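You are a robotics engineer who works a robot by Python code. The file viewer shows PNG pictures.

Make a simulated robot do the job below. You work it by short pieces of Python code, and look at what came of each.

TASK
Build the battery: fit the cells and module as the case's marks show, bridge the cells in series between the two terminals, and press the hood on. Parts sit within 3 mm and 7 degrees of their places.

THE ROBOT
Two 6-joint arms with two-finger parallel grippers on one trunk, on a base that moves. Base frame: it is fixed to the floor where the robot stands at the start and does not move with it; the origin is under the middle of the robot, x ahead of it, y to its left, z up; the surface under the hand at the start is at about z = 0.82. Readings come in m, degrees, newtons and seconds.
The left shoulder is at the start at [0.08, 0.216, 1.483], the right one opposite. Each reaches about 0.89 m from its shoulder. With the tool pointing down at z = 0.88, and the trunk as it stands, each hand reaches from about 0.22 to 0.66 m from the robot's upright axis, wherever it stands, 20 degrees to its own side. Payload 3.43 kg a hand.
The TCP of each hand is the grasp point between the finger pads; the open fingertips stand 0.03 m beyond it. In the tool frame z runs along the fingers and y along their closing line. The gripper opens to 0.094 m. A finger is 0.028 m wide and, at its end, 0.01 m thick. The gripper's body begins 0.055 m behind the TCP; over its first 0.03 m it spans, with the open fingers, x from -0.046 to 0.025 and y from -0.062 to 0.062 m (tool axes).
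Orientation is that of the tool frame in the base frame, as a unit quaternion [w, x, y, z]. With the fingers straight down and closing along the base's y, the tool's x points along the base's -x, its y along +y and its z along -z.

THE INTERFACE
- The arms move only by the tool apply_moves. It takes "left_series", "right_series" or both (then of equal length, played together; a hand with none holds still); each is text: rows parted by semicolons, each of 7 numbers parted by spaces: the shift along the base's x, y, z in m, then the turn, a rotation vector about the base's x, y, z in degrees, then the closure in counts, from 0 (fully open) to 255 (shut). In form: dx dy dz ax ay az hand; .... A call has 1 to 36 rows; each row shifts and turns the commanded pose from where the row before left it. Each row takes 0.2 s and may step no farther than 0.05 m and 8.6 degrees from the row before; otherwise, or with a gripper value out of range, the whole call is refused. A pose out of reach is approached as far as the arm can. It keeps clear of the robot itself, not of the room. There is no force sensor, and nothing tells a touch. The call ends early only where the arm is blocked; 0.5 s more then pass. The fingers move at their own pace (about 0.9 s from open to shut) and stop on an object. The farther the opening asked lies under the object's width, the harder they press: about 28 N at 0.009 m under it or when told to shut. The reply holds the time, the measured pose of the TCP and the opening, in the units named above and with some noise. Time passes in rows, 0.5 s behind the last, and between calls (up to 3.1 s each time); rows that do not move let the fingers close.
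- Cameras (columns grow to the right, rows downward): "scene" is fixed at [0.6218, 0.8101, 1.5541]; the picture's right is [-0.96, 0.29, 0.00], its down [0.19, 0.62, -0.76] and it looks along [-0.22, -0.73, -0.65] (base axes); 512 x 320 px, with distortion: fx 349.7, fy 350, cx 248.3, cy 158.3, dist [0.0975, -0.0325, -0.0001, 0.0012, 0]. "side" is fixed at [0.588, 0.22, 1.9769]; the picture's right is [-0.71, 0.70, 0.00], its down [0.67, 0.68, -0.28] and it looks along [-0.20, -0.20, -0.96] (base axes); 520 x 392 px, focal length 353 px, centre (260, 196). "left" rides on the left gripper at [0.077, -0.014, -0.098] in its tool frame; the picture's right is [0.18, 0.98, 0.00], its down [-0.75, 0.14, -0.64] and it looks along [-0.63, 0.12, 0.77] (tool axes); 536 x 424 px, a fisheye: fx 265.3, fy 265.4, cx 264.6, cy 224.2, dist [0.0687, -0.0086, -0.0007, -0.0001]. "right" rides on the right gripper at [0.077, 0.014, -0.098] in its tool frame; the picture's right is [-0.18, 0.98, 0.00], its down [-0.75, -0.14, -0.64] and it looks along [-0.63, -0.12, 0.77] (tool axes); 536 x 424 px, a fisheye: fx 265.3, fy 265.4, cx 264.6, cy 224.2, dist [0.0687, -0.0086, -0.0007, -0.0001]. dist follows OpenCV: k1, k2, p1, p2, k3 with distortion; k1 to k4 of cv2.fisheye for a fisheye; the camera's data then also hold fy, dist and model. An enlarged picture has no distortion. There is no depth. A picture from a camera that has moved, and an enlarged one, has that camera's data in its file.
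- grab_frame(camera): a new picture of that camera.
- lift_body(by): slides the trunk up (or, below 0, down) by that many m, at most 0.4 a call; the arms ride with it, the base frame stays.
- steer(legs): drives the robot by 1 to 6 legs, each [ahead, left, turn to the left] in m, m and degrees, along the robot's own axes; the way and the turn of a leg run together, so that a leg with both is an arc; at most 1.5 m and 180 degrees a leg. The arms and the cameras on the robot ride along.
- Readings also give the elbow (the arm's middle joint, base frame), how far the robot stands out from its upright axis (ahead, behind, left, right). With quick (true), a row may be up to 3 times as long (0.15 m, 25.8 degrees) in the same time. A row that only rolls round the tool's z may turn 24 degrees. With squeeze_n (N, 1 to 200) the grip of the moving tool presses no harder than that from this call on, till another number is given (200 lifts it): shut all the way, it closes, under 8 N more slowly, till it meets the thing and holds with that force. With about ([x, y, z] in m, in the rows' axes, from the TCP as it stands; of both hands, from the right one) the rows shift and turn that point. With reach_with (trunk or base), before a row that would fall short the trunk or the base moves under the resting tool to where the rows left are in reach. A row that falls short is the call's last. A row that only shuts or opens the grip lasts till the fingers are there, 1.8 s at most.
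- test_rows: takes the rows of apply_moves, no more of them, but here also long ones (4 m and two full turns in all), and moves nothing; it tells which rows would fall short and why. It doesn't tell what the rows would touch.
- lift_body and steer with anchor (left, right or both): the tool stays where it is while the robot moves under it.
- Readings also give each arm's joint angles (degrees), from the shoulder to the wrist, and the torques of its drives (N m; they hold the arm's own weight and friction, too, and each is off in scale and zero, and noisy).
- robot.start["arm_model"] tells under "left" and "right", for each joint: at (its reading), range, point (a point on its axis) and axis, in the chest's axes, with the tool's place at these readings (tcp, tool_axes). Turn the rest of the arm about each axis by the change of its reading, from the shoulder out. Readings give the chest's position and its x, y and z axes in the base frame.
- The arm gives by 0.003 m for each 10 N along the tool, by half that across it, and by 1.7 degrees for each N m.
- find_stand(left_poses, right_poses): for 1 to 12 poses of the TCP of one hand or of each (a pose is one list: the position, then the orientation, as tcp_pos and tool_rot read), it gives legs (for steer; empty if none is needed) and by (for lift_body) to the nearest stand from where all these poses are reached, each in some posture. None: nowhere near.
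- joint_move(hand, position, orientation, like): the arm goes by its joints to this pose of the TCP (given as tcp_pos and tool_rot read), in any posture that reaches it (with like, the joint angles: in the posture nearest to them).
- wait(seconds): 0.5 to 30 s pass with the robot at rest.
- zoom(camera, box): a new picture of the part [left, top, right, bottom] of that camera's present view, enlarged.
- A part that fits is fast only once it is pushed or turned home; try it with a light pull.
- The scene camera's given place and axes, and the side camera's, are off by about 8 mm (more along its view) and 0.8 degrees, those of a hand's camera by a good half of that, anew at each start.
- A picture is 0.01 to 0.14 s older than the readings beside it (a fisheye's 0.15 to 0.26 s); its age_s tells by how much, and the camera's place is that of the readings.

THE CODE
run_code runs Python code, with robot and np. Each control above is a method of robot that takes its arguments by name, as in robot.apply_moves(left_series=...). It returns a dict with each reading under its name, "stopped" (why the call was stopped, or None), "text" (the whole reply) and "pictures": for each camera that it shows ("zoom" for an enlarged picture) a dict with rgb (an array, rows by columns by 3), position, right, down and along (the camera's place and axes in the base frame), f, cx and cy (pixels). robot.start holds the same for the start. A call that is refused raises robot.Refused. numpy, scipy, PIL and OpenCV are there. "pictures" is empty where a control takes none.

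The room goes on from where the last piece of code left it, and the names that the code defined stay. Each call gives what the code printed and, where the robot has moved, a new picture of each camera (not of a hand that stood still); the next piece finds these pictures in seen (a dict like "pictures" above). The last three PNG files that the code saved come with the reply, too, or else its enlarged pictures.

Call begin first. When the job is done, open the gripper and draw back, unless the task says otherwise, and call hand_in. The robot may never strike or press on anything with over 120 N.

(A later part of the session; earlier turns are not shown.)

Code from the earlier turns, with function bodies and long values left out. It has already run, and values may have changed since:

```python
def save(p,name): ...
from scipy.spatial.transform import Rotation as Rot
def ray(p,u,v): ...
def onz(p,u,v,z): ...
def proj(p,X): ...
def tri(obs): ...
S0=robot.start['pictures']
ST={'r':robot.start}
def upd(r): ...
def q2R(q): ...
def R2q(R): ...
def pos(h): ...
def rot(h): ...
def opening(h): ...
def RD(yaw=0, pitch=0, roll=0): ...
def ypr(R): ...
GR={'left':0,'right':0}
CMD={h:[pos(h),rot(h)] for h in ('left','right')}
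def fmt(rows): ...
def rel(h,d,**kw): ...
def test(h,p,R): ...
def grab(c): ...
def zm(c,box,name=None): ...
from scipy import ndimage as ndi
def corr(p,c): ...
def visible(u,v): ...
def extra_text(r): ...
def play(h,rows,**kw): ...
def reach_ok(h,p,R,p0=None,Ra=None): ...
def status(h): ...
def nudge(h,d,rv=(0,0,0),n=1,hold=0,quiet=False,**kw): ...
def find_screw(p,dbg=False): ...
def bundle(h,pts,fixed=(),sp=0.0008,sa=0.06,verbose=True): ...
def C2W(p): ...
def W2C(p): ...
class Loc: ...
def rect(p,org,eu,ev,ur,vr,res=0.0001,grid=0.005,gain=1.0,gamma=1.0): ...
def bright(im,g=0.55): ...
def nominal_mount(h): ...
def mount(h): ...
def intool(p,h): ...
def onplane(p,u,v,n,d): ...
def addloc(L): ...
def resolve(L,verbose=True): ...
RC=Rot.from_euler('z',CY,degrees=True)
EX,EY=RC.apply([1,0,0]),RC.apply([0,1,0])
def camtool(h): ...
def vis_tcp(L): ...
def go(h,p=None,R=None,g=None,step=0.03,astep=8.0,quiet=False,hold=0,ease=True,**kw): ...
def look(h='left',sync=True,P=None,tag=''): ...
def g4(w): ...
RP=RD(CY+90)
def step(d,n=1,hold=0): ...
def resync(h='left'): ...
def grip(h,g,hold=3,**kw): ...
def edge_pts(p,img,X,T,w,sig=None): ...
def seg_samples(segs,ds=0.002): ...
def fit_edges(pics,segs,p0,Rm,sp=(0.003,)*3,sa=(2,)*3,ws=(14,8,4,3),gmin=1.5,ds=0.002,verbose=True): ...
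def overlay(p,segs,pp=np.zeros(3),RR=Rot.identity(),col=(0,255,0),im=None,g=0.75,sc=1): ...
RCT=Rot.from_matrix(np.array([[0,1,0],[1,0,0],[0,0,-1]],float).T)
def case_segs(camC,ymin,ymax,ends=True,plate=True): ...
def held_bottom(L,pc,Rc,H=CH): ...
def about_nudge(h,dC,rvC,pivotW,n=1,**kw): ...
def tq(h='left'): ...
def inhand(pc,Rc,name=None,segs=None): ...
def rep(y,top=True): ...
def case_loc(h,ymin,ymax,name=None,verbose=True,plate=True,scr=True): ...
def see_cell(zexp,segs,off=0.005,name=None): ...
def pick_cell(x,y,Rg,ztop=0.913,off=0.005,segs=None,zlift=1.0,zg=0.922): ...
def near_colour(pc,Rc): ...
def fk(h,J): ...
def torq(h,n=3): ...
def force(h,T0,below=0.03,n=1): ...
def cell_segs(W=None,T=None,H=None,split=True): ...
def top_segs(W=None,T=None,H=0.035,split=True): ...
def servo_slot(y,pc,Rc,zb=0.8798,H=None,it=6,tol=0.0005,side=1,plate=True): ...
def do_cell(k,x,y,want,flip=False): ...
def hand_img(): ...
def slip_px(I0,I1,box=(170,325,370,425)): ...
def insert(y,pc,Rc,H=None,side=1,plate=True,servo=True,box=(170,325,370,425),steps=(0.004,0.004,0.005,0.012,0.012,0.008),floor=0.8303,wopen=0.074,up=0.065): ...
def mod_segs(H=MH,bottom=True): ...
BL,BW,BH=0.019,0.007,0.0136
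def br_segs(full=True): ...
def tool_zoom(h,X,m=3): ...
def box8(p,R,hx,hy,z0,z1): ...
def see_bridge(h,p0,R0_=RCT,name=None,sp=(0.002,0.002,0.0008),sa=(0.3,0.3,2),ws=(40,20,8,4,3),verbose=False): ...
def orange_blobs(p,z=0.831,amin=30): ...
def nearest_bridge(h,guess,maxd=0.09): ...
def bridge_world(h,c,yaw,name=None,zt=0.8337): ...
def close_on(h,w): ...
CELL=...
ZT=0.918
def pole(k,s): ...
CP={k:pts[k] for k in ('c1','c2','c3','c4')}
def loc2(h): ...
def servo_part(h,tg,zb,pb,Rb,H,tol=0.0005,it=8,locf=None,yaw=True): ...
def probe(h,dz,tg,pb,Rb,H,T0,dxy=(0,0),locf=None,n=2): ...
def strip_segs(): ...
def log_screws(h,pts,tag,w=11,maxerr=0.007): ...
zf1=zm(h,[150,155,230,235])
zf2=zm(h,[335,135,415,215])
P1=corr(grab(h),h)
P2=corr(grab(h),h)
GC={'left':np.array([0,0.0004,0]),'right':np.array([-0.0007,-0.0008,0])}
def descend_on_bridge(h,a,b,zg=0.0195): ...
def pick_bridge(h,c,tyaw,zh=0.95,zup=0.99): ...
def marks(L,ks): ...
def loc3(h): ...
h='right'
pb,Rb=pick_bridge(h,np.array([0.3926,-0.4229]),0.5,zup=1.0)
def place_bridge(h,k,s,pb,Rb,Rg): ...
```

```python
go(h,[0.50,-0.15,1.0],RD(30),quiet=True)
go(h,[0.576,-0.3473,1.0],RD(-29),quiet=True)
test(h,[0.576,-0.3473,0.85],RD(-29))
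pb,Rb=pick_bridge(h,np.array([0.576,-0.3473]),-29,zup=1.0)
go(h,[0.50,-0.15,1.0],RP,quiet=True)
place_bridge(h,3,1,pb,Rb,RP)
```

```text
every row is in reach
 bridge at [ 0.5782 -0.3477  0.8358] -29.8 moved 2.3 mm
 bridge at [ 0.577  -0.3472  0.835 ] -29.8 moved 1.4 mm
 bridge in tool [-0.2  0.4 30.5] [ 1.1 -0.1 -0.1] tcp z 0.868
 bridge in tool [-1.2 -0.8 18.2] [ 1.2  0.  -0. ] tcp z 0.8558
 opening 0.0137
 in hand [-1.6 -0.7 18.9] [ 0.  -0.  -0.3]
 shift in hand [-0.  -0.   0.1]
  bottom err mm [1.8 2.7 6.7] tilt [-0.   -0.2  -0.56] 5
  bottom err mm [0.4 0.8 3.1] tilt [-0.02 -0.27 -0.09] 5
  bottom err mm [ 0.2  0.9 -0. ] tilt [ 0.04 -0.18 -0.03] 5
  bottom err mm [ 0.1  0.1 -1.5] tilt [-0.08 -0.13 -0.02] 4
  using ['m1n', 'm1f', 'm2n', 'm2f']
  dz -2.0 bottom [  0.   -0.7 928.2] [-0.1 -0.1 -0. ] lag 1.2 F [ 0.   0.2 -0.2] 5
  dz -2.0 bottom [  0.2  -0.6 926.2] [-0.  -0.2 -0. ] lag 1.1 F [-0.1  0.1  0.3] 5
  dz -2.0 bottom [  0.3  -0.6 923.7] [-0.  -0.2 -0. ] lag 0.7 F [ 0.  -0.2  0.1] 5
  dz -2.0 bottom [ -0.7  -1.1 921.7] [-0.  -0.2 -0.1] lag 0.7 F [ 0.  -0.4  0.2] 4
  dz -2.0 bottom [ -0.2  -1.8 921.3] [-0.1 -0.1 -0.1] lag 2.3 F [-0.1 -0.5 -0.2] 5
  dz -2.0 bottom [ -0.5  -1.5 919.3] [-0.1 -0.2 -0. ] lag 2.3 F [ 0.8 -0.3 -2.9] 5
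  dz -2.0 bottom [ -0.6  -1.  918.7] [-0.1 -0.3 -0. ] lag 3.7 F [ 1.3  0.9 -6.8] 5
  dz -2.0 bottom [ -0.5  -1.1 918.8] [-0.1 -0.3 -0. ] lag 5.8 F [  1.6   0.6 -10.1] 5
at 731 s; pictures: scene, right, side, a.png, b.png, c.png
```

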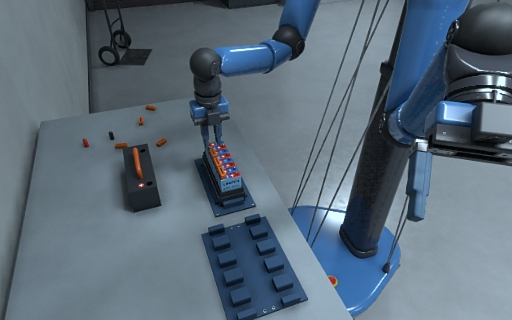

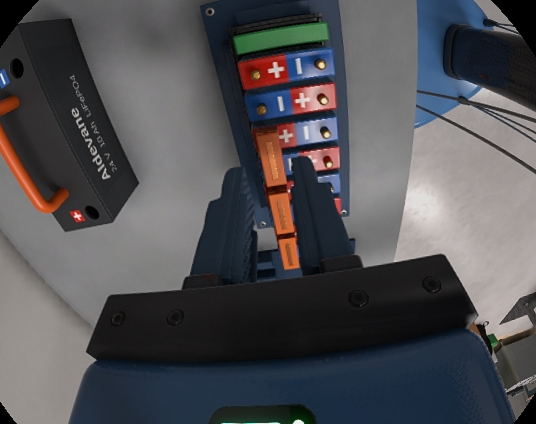

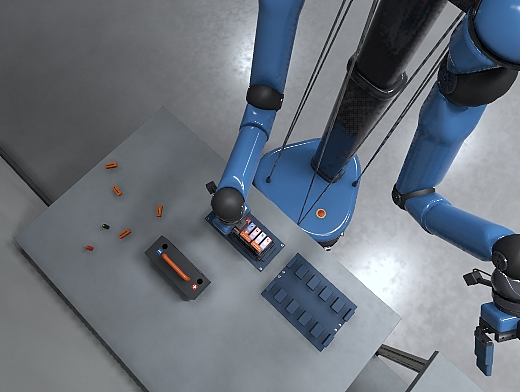

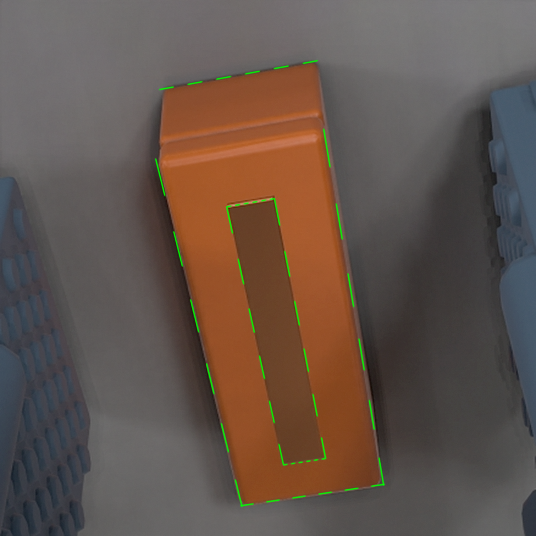

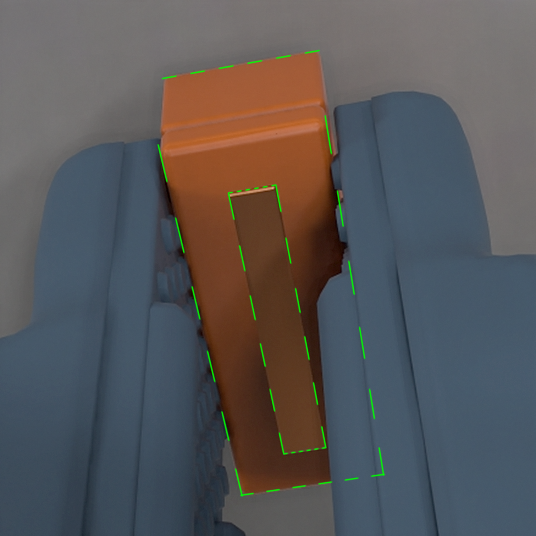

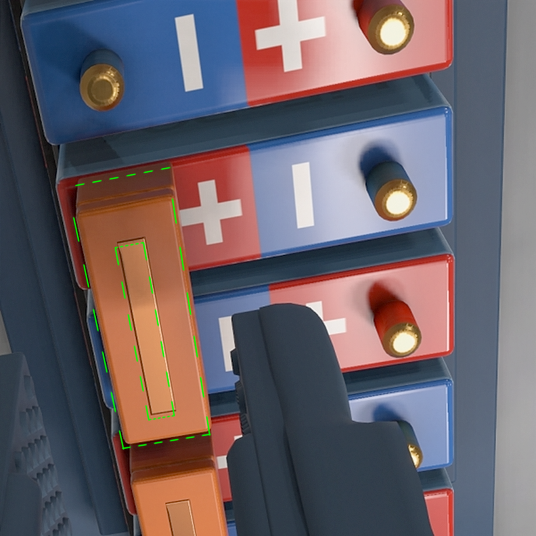

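```python
def trunk(by,anchor=None):
    z0=ST['r']['chest position'][2]
    r=upd(robot.lift_body(by=by,**({'anchor':anchor} if anchor else {})))
    dz=r['chest position'][2]-z0
    for k in ('left','right'):
        if anchor not in (k,'both'): CMD[k]=[CMD[k][0]+[0,0,dz],CMD[k][1]]
    print('trunk dz',round(dz,4),r['stopped'],extra_text(r),[np.round((pos(k)-CMD[k][0])*1000,1) for k in ('left','right')])
    return r
go(h,[0.52,-0.12,1.0],RD(60),quiet=True)
go(h,[0.6334,-0.2166,1.05],RD(40.3),quiet=True)
trunk(-0.07)
test(h,[0.6334,-0.2166,0.85],RD(40.3))
pb,Rb=pick_bridge(h,np.array([0.6334,-0.2166]),40.3,zup=0.93)
trunk(0.07)
go(h,[0.52,-0.12,1.0],RP,quiet=True)
place_bridge(h,1,1,pb,Rb,RP)
```

```text
trunk dz -0.0694 None [] [array([1.3, 0.7, 1.5]), array([1. , 0.7, 1.4])]
every row is in reach
 bridge at [ 0.6341 -0.2174  0.8346] 41.1 moved 1.1 mm
 bridge at [ 0.6341 -0.2162  0.8356] 41.0 moved 1.2 mm
 bridge in tool [-0.6 -1.8 28.8] [ 1.3 -0.  -0.4] tcp z 0.8643
 bridge in tool [-0.7 -1.2 21.9] [ 0.9 -0.  -0.3] tcp z 0.8564
 bridge in tool [-0.8 -0.9 19.4] tcp z 0.8556
 opening 0.0134
 in hand [-1.1 -0.7 19.8] [ 0. -0.  0.]
trunk dz 0.0692 None [] [array([-0.2, -0.2,  1.5]), array([-0.2,  0.7,  0.5])]
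 shift in hand [0.  0.  0.1]
  bottom err mm [0.6 1.8 5.8] tilt [0.07 0.09 0.05] 4
  bottom err mm [0.6 1.3 3.1] tilt [0.12 0.15 0.1 ] 4
  bottom err mm [-0.4  0.3  0.9] tilt [0.12 0.12 0.1 ] 4
  using ['c1', 'c4', 'm1n', 'm1f']
  dz -2.0 bottom [ -0.9  -1.2 928.1] [0.1 0.1 0.1] lag -1.3 F [-0.1 -0.4 -0.6] 3
  dz -2.0 bottom [ -0.9  -1.5 927.3] [0.1 0.1 0.1] lag -0.1 F [-0.3 -0.3 -2.2] 3
  dz -2.0 bottom [ -0.5  -0.4 923.2] [0.1 0.1 0.1] lag -2.2 F [ 0.2 -0.3 -0.4] 3
  dz -2.0 bottom [ -0.1  -0.5 921.4] [0.1 0.1 0.1] lag -2.1 F [ 0.3 -0.  -0.1] 3
  dz -2.0 bottom [  0.1  -0.4 920.4] [0.1 0.1 0.1] lag -1.0 F [-0.1 -0.1  0.4] 3
  dz -2.0 bottom [  0.2  -0.4 918.8] [0.2 0.1 0.1] lag -0.6 F [ 0.   0.5 -3.3] 3
  dz -2.0 bottom [ -0.2   0.1 918.5] [ 0.2 -0.   0.1] lag 1.1 F [ 0.7  1.  -7.6] 3
  dz -2.0 bottom [ -0.2   0.2 918.3] [ 0.2 -0.   0.1] lag 2.9 F [  1.5   1.5 -11.5] 3
at 771 s; pictures: scene, right, side, a.png, b.png, c.png
```

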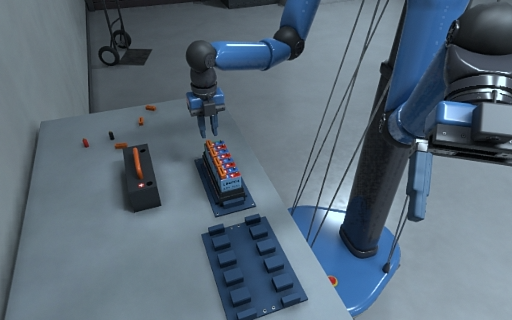

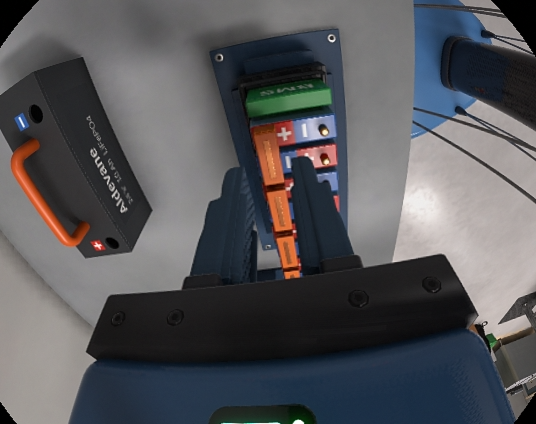

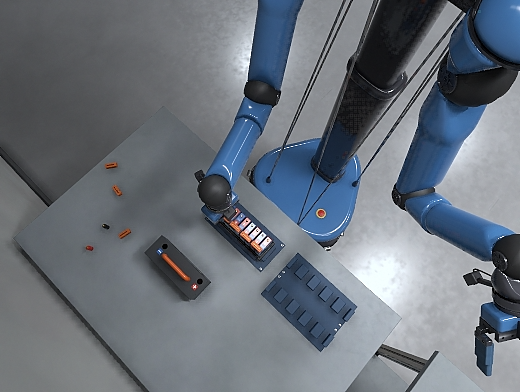

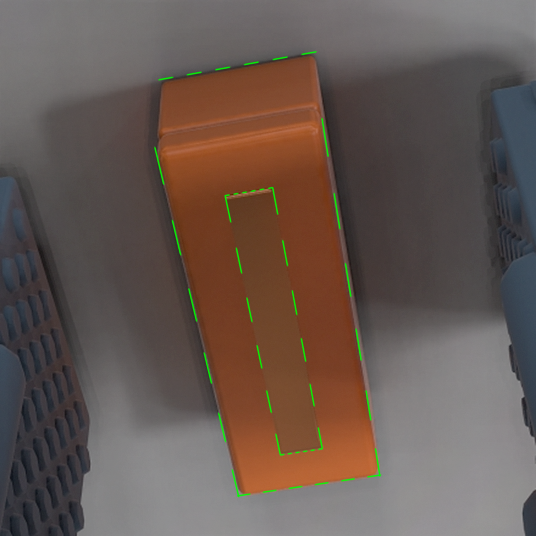

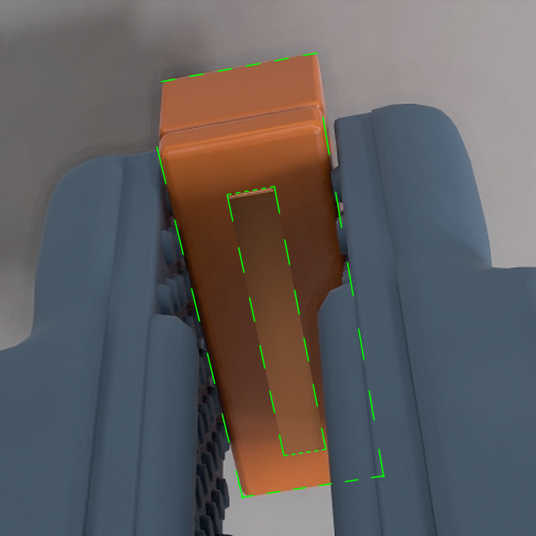

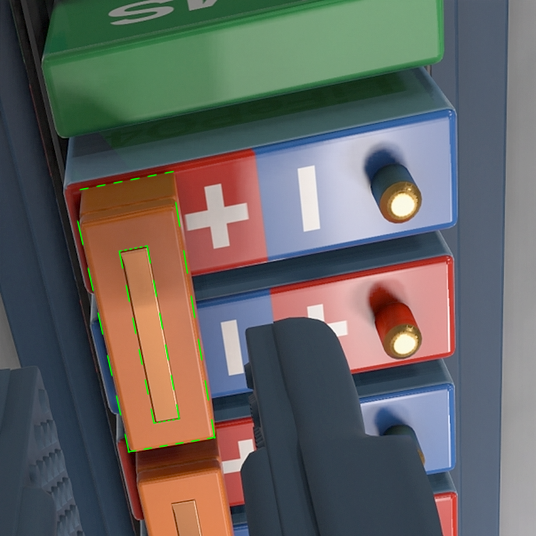

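```python
go(h,[0.45,-0.12,1.0],RD(120),quiet=True,hold=1)
PA=corr(grab(h),h)
go(h,[0.40,-0.27,0.95],RD(125),quiet=True,hold=1)
PB=corr(grab(h),h)
save(np.hstack([PA['rgb'],PB['rgb']]),'a.png')
Zs=zm('side',[230,60,400,260],'b.png')
Zc_=zm('scene',[270,0,460,320],'c.png')
```

```text
at 775 s; pictures: scene, right, side, a.png, b.png, c.png
```

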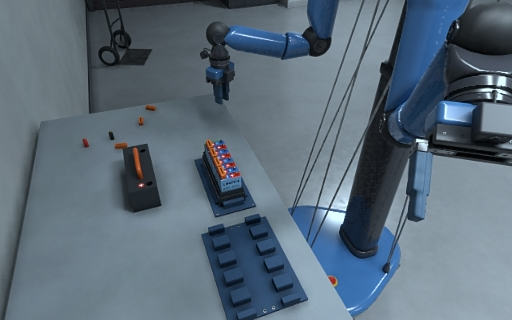

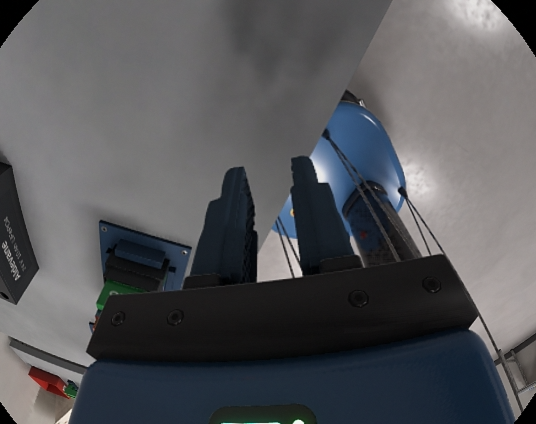

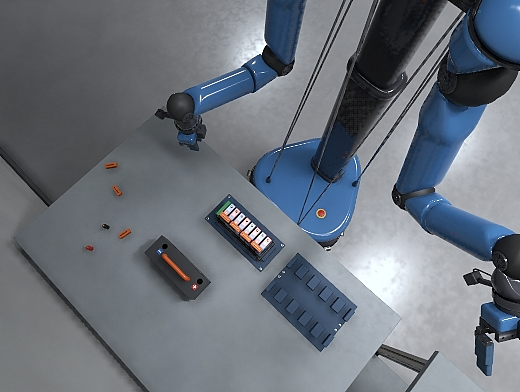

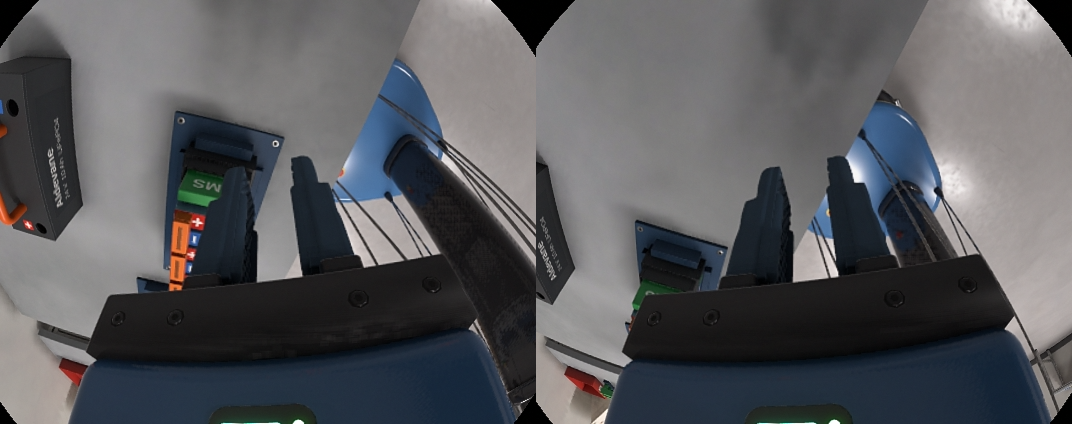

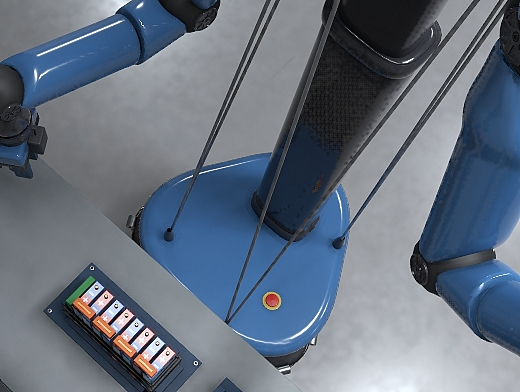

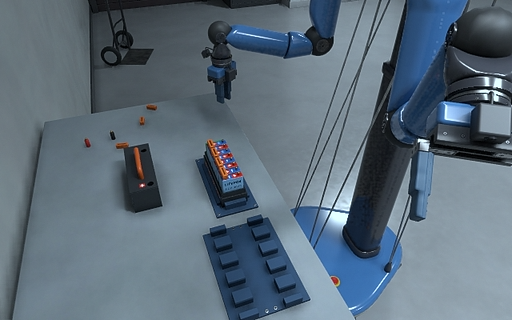

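```python
A1,e=tri([(Zs,168,236),(PB,326,133)]); print('front right anchor',A1,e)
A2,e=tri([(Zs,338,243),(S0['scene'],388,268),(PA,388,197)]); print('rear left anchor',A2,e)
print('table edge',onz(PB,390,5,0.82),onz(PB,325,128,0.82),onz(PA,420,3,0.82),onz(PA,290,268,0.82), onz(S0['side'],402,317,0.82),onz(S0['side'],164,107,0.82))
def plane(p,a,b):
    n=np.cross(ray(p,*a),ray(p,*b)); n/=np.linalg.norm(n); return n,n@np.array(p['position'])
def rod_at(pl1,pl2,z):
    return np.linalg.solve(np.array([pl1[0],pl2[0],[0,0,1]]),[pl1[1],pl2[1],z])
# right front rod (outer one), side and scene
p1=plane(Zs,(170,230),(268,0)); p2=plane(S0['scene'],(293,208),(362,0))
print([rod_at(p1,p2,z) for z in (0.3,0.8,1.2)])
p1=plane(Zs,(228,322),(336,0)); p2=plane(S0['scene'],(308,240),(390,45))
print([rod_at(p1,p2,z) for z in (0.3,0.8,1.2)])
print('neighbour bench corner',onz(S0['side'],437,352,0.82))
```

```text
front right anchor [ 0.153  -0.1662  0.2931] [array([-0.2,  0.4]), array([0.3, 0.1])]
rear left anchor [-0.1721  0.1644  0.2489] [array([5.5, 1.8]), array([-1.7, -1.9]), array([-0.2, -1.8])]
table edge [ 0.3595 -0.4078  0.82  ] [ 0.354  -0.2883  0.82  ] [ 0.3525 -0.288   0.82  ] [0.3362 0.0984 0.82  ] [0.3076 0.5639 0.82  ] [ 0.3609 -0.5186  0.82  ]
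[array([ 0.106 , -0.1869,  0.3   ]), array([ 0.0533, -0.1501,  0.8   ]), array([ 0.0111, -0.1207,  1.2   ])]
[array([0.2017, 0.0962, 0.3   ]), array([ 0.0184, -0.0108,  0.8   ]), array([-0.1283, -0.0963,  1.2   ])]
neighbour bench corner [0.3104 0.7016 0.82  ]
at 775 s; pictures: none, as the robot has not moved
```

```python
go(h,[0.43,-0.25,1.0],RD(60),quiet=True)
def drive(ahead,left=0.0):
    old={k:(pos(k),rot(k)) for k in ('left','right')}; b0=ST['r']['robot x, y, heading']
    r=upd(robot.steer(legs=[[ahead,left,0]])); upd(robot.wait(seconds=1.0))
    print('drive',r['stopped'],extra_text(r),b0,'->',ST['r']['robot x, y, heading'],ST['r']['chest position'],ST['r']['chest axes'][0])
    for k in ('left','right'): CMD[k]=[pos(k),rot(k)]; print(k,np.round(pos(k)-old[k][0],4),np.round(ypr(rot(k)),1))
drive(0.17)
for p in ([0.4598,-0.0012,0.99],[0.461,-0.034,0.99],[0.454,0.119,0.99]): test(h,p,RP)
go(h,C2W([0.02,-0.08,0.99]),RP,hold=1)
L=Loc(h,CP,maxerr=0.012,w=18); print(W2C(vis_tcp(L)[0]),W2C(pos(h)))
```

```text
drive None [] [0.0014, 0.0025, 0.1] -> [0.1656, 0.0011, 0.3] [0.1666, 0.0011, 1.4819] [1.0, 0.0016, 0.0001]
left [0.1662 0.0009 0.0002] [ 57.8 -54.9   0.1]
right [0.1677 0.0013 0.0006] [60.3  0.3 -0.1]
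every row is in reach
every row is in reach
right hand would fall short: row 8 (row 8: the arm would meet the robot's body; short by 0.013 m and 1.0 degrees; no clear posture reaches the last pose from here; it does with the base 0.0 m ahead and 0.1 to the left; it does with the tool turned by [-1.0, 15.0, 0.0] degrees about the base axes; with reach_with the robot looks for a place from which the rows are in reach)
right t=784.9 pos [ 0.5004 -0.0425  0.99  ] ypr [92.6 -0.   0.2] open 0.0237 err [-0.6  0.8  0. ] J [-34.2, -6.6, 0.0, 117.1, 0.1, -110.7, -58.2] T [0.58, 6.94, -0.19, 6.73, -0.04, -0.01, -0.03]
loc ['c1', 'c4'] shift mm [-0.8 -0.4  0.3] deg [ 0.01  0.04 -0.02] chi 1.8
[ 0.02   -0.0793  0.9887] [ 0.0195 -0.0791  0.99  ]
at 785 s; pictures: scene, right, left, side, 2598_zoom.png, 2599_zoom.png
```

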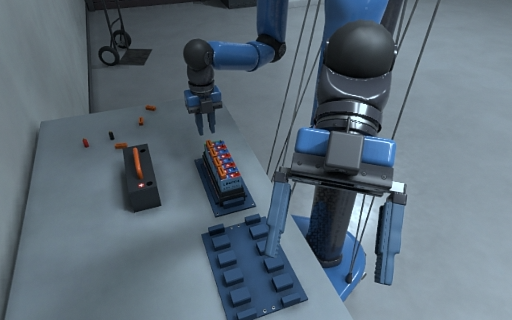

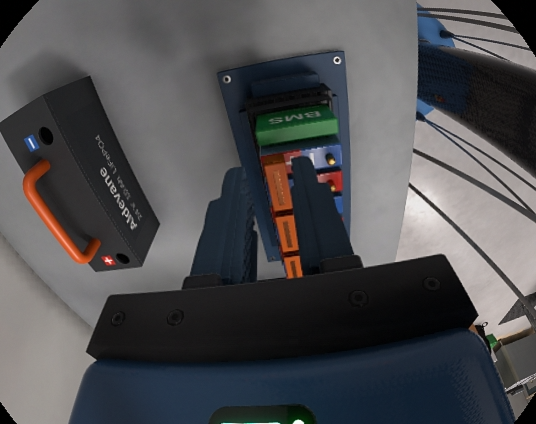

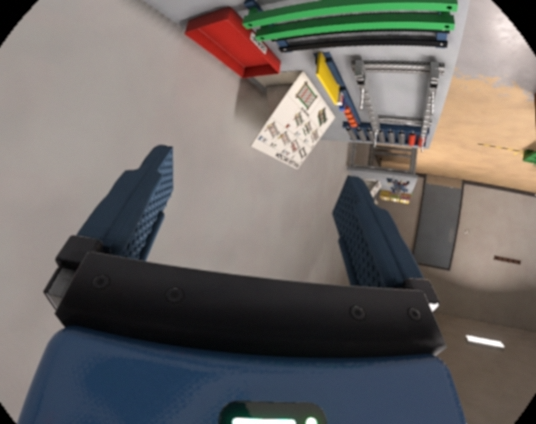

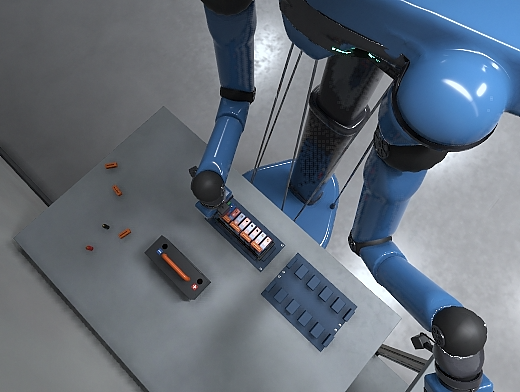

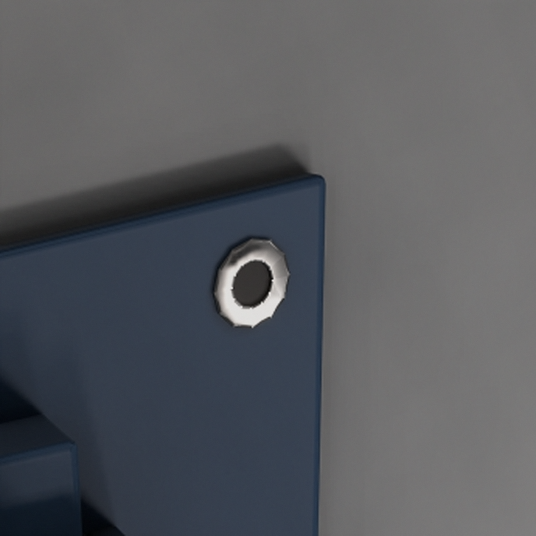

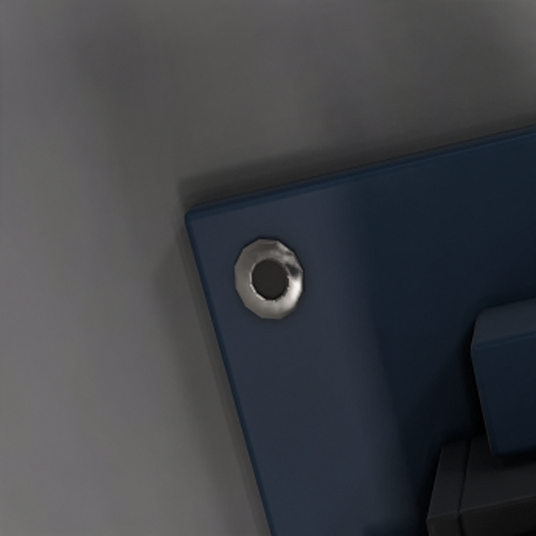

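```python
go(h,[0.60,-0.25,1.0],RD(85),quiet=True)
pb,Rb=pick_bridge(h,np.array([0.690,-0.373]),85,zup=0.99)
go(h,[0.52,-0.12,0.99],RP,quiet=True)
place_bridge(h,4,-1,pb,Rb,RP)
```

```text
bridge at [ 0.6927 -0.3751  0.835 ] 85.1 moved 3.4 mm
 bridge at [ 0.692  -0.3721  0.834 ] 85.2 moved 3.0 mm
 bridge in tool [-0.1 -1.6 30.4] [ 0.5 -0.1  0.2] tcp z 0.8648
 bridge in tool [-1.1 -0.2 19. ] [ 0.4 -0.1  0.3] tcp z 0.8546
 opening 0.0135
 in hand [-0.8 -0.7 19. ] [ 0.  -0.  -0.2]
 shift in hand [ 0.  -0.  -0.1]
  bottom err mm [1.6 1.2 5.4] tilt [ 0.13  0.01 -0.27] 7
  bottom err mm [0.9 1.8 1. ] tilt [ 0.07 -0.09 -0.31] 7
  bottom err mm [0.5 0.1 0.4] tilt [-0.   -0.02 -0.08] 7
  using ['m1n', 'm1f', 'm2n', 'm2f', 'm3n', 'm3f', 'm4f']
  dz -2.0 bottom [  0.6  -0.5 929.4] [ 0.1 -0.1  0.2] lag 0.4 F [-0.2  0.3 -0.2] 7
  dz -2.0 bottom [ -0.3  -0.1 927. ] [ 0.1 -0.   0.2] lag 0.1 F [0.1 0.1 0.5] 7
  dz -2.0 bottom [  0.3  -0.  925.4] [ 0.1 -0.1  0.2] lag 0.4 F [-0.1  0.2  0.3] 7
  dz -2.0 bottom [ -0.5   0.3 924.1] [ 0.1 -0.1  0.2] lag 1.1 F [0.  0.2 0.7] 7
  dz -2.0 bottom [ -0.5  -0.1 921.9] [ 0.2 -0.   0.2] lag 1.0 F [-0.2  0.2  0.7] 7
  dz -2.0 bottom [ -1.    0.  919.3] [ 0.2 -0.1  0.2] lag 0.4 F [-0.7 -0.4  0.3] 7
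  dz -2.0 bottom [ -0.9  -0.7 918.7] [ 0.2 -0.2  0.2] lag 1.8 F [-0.4 -0.8 -5.1] 7
  dz -2.0 bottom [ -0.9  -0.9 918.7] [ 0.1 -0.1  0.2] lag 3.8 F [ 0.3  1.2 -7.3] 7
  dz -2.0 bottom [ -0.8  -0.6 918.4] [ 0.1 -0.2  0.2] lag 5.5 F [  0.9   2.4 -12.6] 7
at 823 s; pictures: scene, right, side, a.png, b.png, c.png
```

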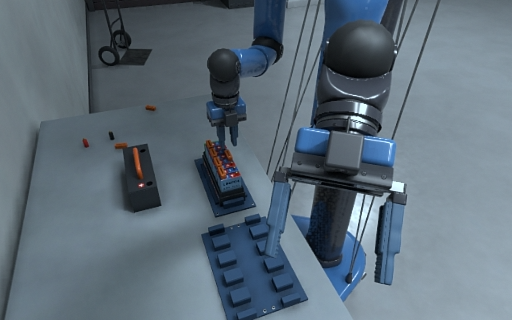

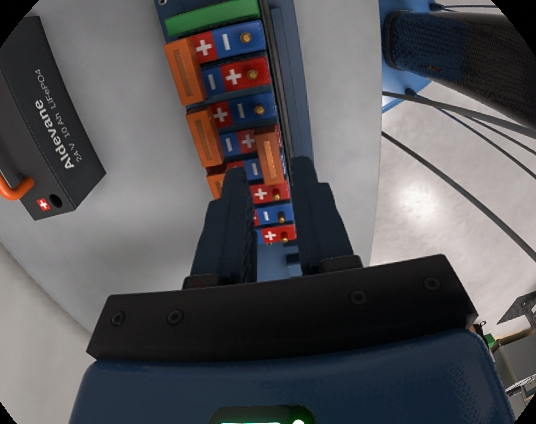

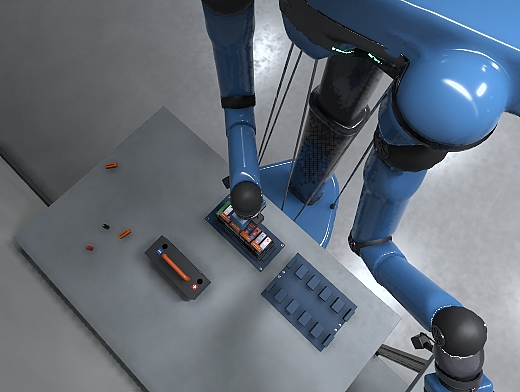

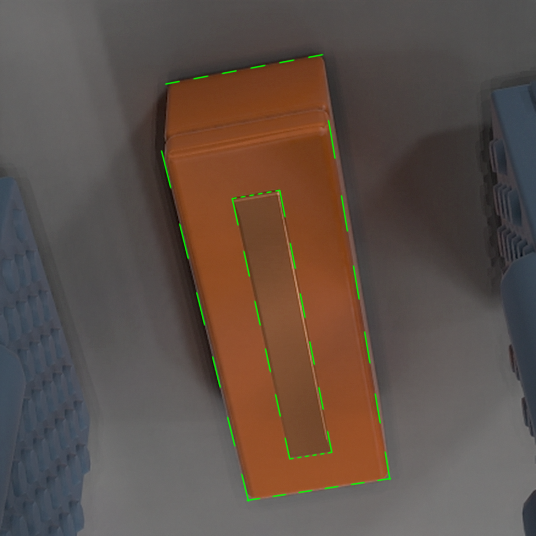

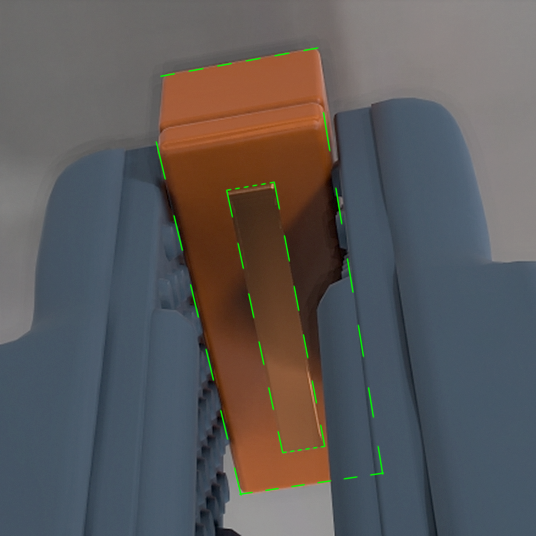

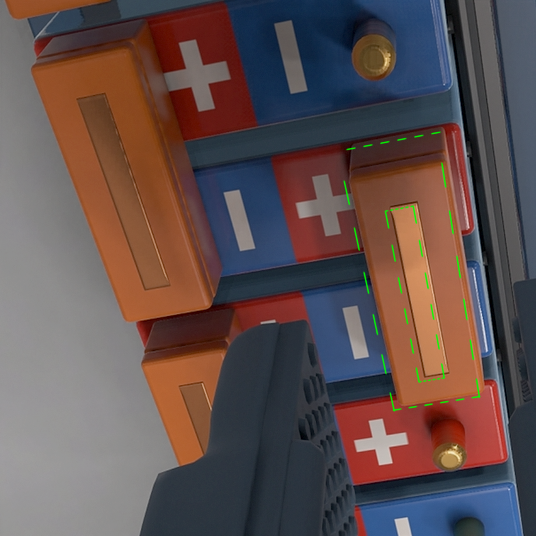

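```python
go(h,[0.55,-0.15,1.0],RD(50),quiet=True)
go(h,[0.70,-0.237,1.0],RD(-6),quiet=True)
test(h,[0.762,-0.237,0.85],RD(-6))
pb,Rb=pick_bridge(h,np.array([0.761,-0.237]),-6,zup=0.99)
go(h,[0.54,-0.15,0.99],RP,quiet=True)
place_bridge(h,2,-1,pb,Rb,RP)
```

```text
every row is in reach
 bridge at [ 0.7656 -0.2371  0.8351] -8.6 moved 4.6 mm
 bridge at [ 0.7671 -0.237   0.8359] -8.7 moved 1.5 mm
 bridge in tool [-0.1 -0.6 29.7] [ 1.3 -0.  -0.3] tcp z 0.8649
 bridge in tool [-0.6 -1.7 20.1] [ 0.6  0.  -0.1] tcp z 0.8569
 opening 0.0136
 in hand [-1.5 -0.7 19.9] [ 0.  -0.  -0.1]
 shift in hand [-0.  -0.   0.1]
  bottom err mm [0.7 2.8 5.4] tilt [ 0.17  0.36 -0.19] 6
  bottom err mm [0.9 2.  3.4] tilt [ 0.02 -0.07 -0.21] 6
  bottom err mm [ 0.1 -0.8 -1.2] tilt [ 0.04 -0.19 -0.24] 5
  bottom err mm [-0.7 -0.2 -0.8] tilt [-0.08 -0.15 -0.18] 5
  using ['c1', 'c4', 'm1n', 'm1f', 'm2f']
  dz -2.0 bottom [ -0.2  -0.6 928.8] [ 0.  -0.2 -0.2] lag 1.0 F [0.1 0.1 0.1] 5
  dz -2.0 bottom [ -0.1  -0.6 928. ] [ 0.  -0.1 -0.2] lag 2.3 F [0.1 0.2 0.1] 5
  dz -2.0 bottom [  0.   -1.1 925.7] [ 0.  -0.1 -0.2] lag 2.0 F [ 0.2 -0.4 -0.8] 5
  dz -2.0 bottom [ -0.2  -1.2 923.4] [ 0.  -0.1 -0.2] lag 1.7 F [ 0.2 -0.2  0.4] 5
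  dz -2.0 bottom [  0.1  -1.  920.9] [ 0.  -0.1 -0.2] lag 1.2 F [ 0.1  0.  -0.7] 5
  dz -2.0 bottom [ -0.7  -0.7 918.7] [ 0.  -0.2 -0.2] lag 1.0 F [ 0.3  0.3 -1.2] 5
  dz -2.0 bottom [ -0.4  -0.5 918.2] [-0.  -0.2 -0.2] lag 2.5 F [ 0.5  1.3 -5.5] 5
  dz -2.0 bottom [ -0.4  -0.4 918.1] [-0.1 -0.1 -0.2] lag 4.4 F [  1.3   1.7 -11.4] 5
at 864 s; pictures: scene, right, side, a.png, b.png, c.png
```

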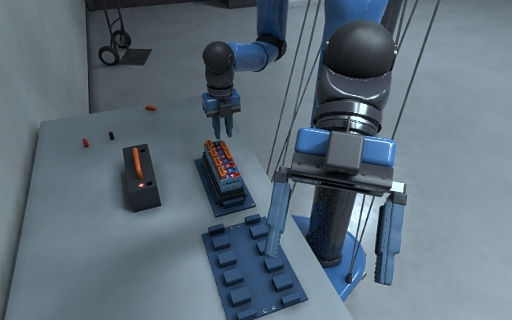

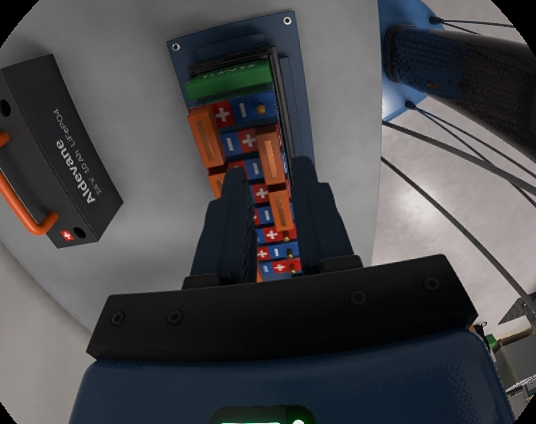

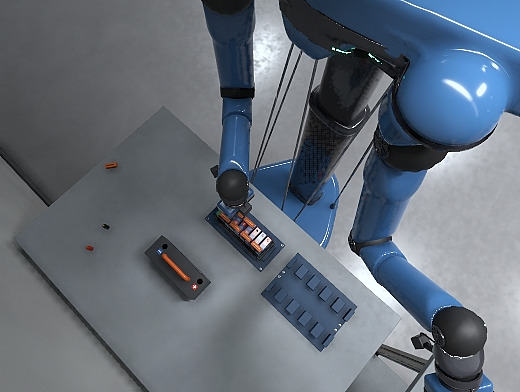

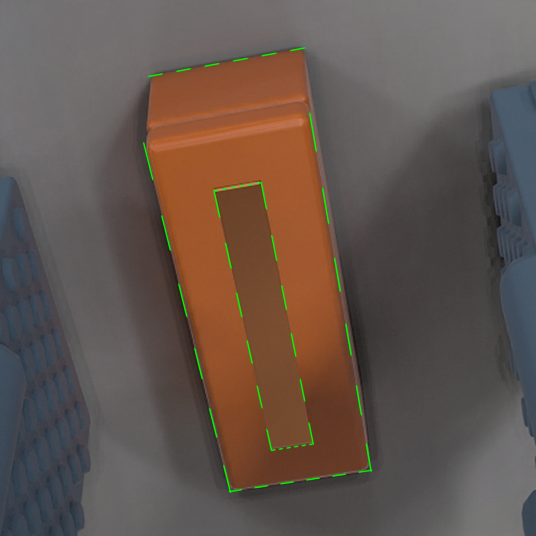

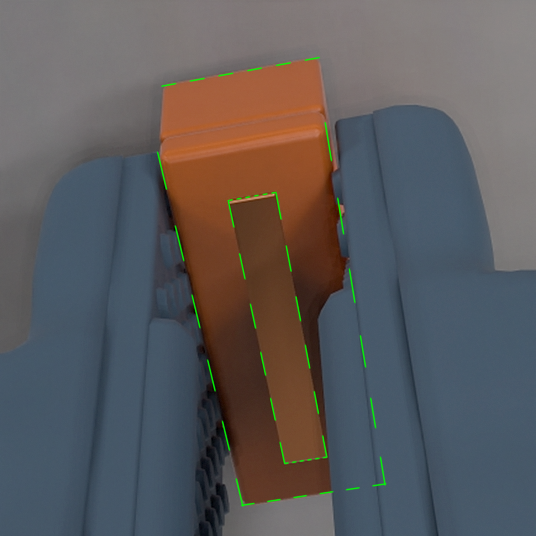

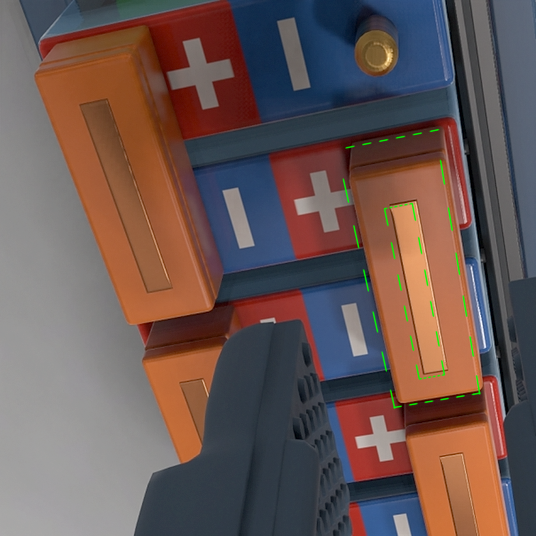

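```python
go(h,[0.55,-0.2,1.0],RD(40),quiet=True)
go(h,[0.62,-0.43,0.99],RD(-33),quiet=True)
pb,Rb=pick_bridge(h,np.array([0.648,-0.459]),-33,zup=0.99)
go(h,[0.64,-0.25,0.99],RP,quiet=True)
drive(-0.10)
place_bridge(h,6,-1,pb,Rb,RP)
```

```text
bridge at [ 0.6497 -0.4611  0.8363] -33.5 moved 2.7 mm
 bridge at [ 0.6488 -0.4593  0.8364] -33.6 moved 2.1 mm
 bridge in tool [-0.4  0.3 30.8] [ 1.5 -0.1 -0.3] tcp z 0.8655
 bridge in tool [-0.8 -1.5 20.6] [ 1.3  0.  -0.1] tcp z 0.8561
 opening 0.0134
 in hand [-1.  -0.6 21. ] [0.  0.  0.2]
drive None [] [0.1656, 0.0011, 0.3] -> [0.0698, 0.0002, -0.0] [0.0723, 0.0, 1.4818] [1.0, -0.0002, -0.0014]
left [-0.0954 -0.0012  0.    ] [ 57.7 -54.8   0.1]
right [-0.0974  0.0004  0.    ] [92.9  0.1  0.4]
 shift in hand [ 0. -0. -0.]
  bottom err mm [-0.6  1.9  3.1] tilt [ 0.26 -0.    0.17] 8
  bottom err mm [-0.8  0.7  1.7] tilt [ 0.26 -0.03  0.12] 7
  bottom err mm [-0.5  0.7  0.9] tilt [ 0.32 -0.    0.14] 7
  bottom err mm [-0.  -1.4 -0.4] tilt [ 0.19 -0.51  0.15] 7
  bottom err mm [ 0.2 -1.  -0.8] tilt [-0.16  0.14  0.05] 7
  bottom err mm [ 0.1 -0.1 -1. ] tilt [-0.24  0.24  0.05] 7
  using ['c2', 'm3n', 'm3f', 'm4f', 'm5n', 'm5f', 'm6f']
  dz -2.0 bottom [  0.    0.5 928.9] [-0.2  0.2  0.1] lag 1.5 F [ 0.3  0.  -0.2] 7
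  dz -2.0 bottom [  0.4   0.8 926. ] [-0.4  0.1  0.1] lag 0.5 F [ 0.1 -0.1  0.1] 6
  dz -2.0 bottom [ -0.4   1.1 924.4] [-0.4  0.2  0.1] lag 1.0 F [0.1 0.3 0.1] 6
  dz -2.0 bottom [  0.5   2.  921.2] [-0.4  0.   0.1] lag -0.3 F [ 0.1 -0.1 -0.2] 6
  dz -2.0 bottom [  0.5   1.8 920.3] [-0.5  0.2  0.1] lag 0.9 F [ 0.1  0.6 -0.1] 6
  dz -2.0 bottom [  0.7   2.1 918.7] [-0.4  0.1  0.1] lag 1.2 F [ 0.2  0.3 -0.4] 6
  dz -2.0 bottom [  0.6   2.  917.1] [-0.4  0.1  0.1] lag 1.6 F [-0.1  1.2 -3.9] 6
  dz -2.0 bottom [  0.6   2.  917. ] [-0.3 -0.   0.1] lag 3.5 F [ 0.   0.8 -7.1] 6
  dz -2.0 bottom [  0.5   1.8 917.1] [-0.3 -0.   0. ] lag 5.6 F [  1.2   1.8 -11.6] 6
at 911 s; pictures: scene, right, left, side, a.png, b.png, c.png
```

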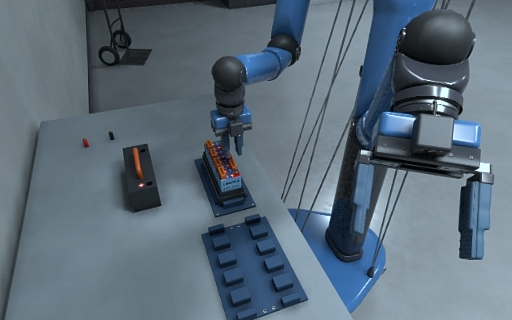

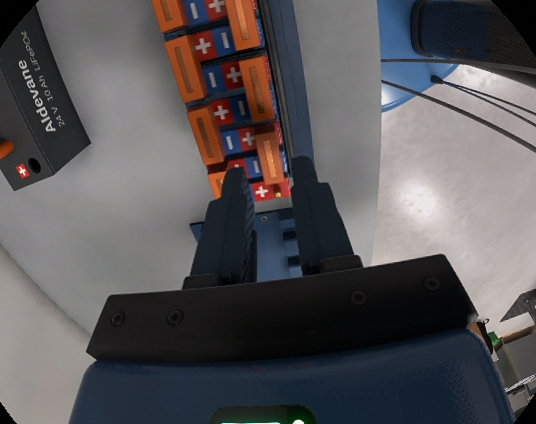

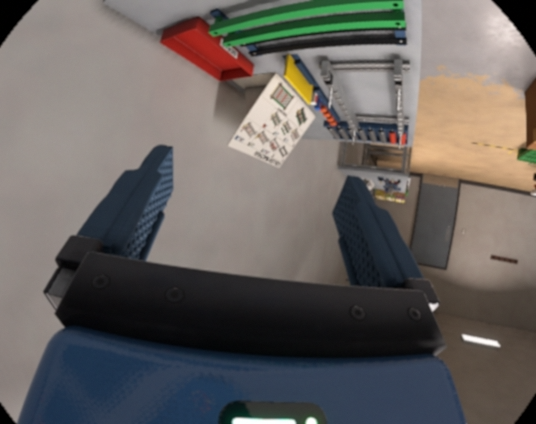

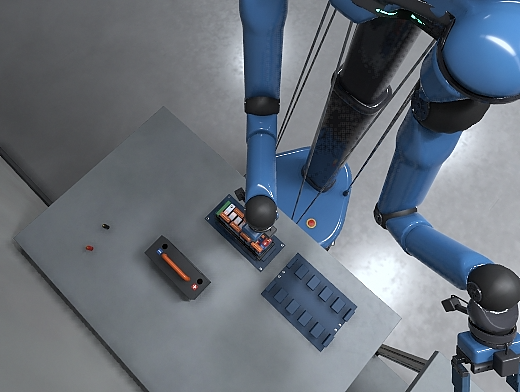

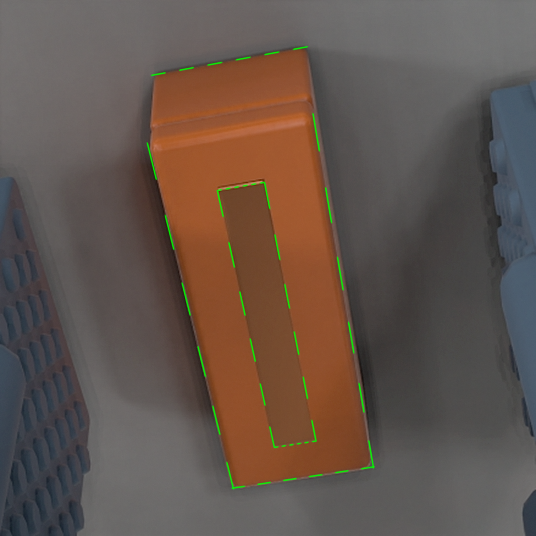

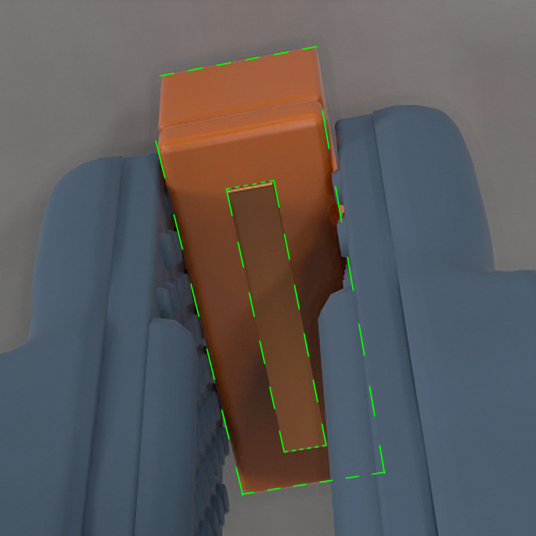

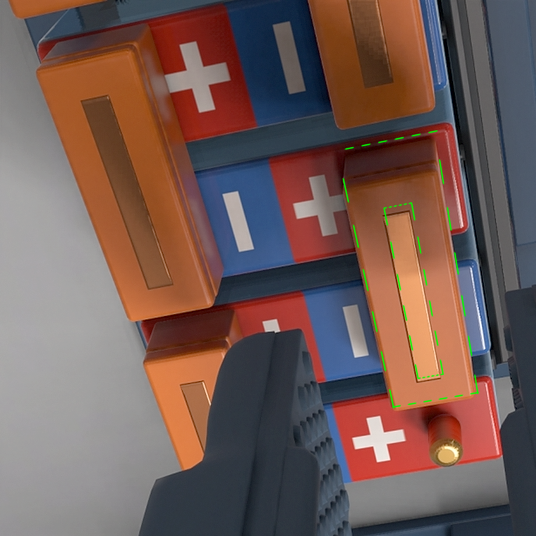

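```python
go(h,[0.50,-0.15,1.0],RD(60),quiet=True)
go(h,[0.60,-0.28,1.02],RD(0),quiet=True,g=g4(0.06))
drive(0.11)
go(h,[0.76,-0.29,1.03],RD(0),quiet=True)
trunk(-0.09)
go(h,[0.76,-0.29,0.92],RD(0),quiet=True,hold=1)
TB=np.array([0.792,-0.299,0.835]); TR=np.array([0.874,-0.277,0.835])
def tzoom(L,c,r=0.012): return L.zoom_pts([c+[x,y,z] for x in (-r,r) for y in (-r,r) for z in (-0.018,0.022)],margin=2)
La=Loc(h,{},verbose=False); Zb1=tzoom(La,TB)
go(h,[0.84,-0.29,0.93],RD(0),quiet=True,hold=1)
Lb=Loc(h,{},verbose=False); Zb2=tzoom(Lb,TB); Zr1=tzoom(Lb,TR)
go(h,[0.84,-0.29,0.93],RD(90),quiet=True,hold=1)
Lc=Loc(h,{},verbose=False); Zb3=tzoom(Lc,TB); Zr2=tzoom(Lc,TR)
save(bright(np.hstack([Zb1['rgb'],Zb2['rgb']]),0.7),'a.png'); save(bright(np.hstack([Zr1['rgb'],Zr2['rgb']]),0.8),'b.png'); save(bright(Zb3['rgb'],0.7),'c.png')
```

```text
drive None [] [0.0696, 0.0002, -0.0] -> [0.1796, -0.0001, 0.0] [0.1805, 0.0004, 1.4827] [1.0, 0.0009, 0.0001]
left [ 0.1078 -0.0009  0.0015] [ 57.8 -54.9   0.1]
right [ 0.1105  0.0012 -0.0009] [ 0.  -0.1  0. ]
trunk dz -0.0885 None [] [array([ 0.3,  0.1, -1.4]), array([-0.2, -1.5, -0.6])]
at 929 s; pictures: scene, right, left, side, a.png, b.png, c.png
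```

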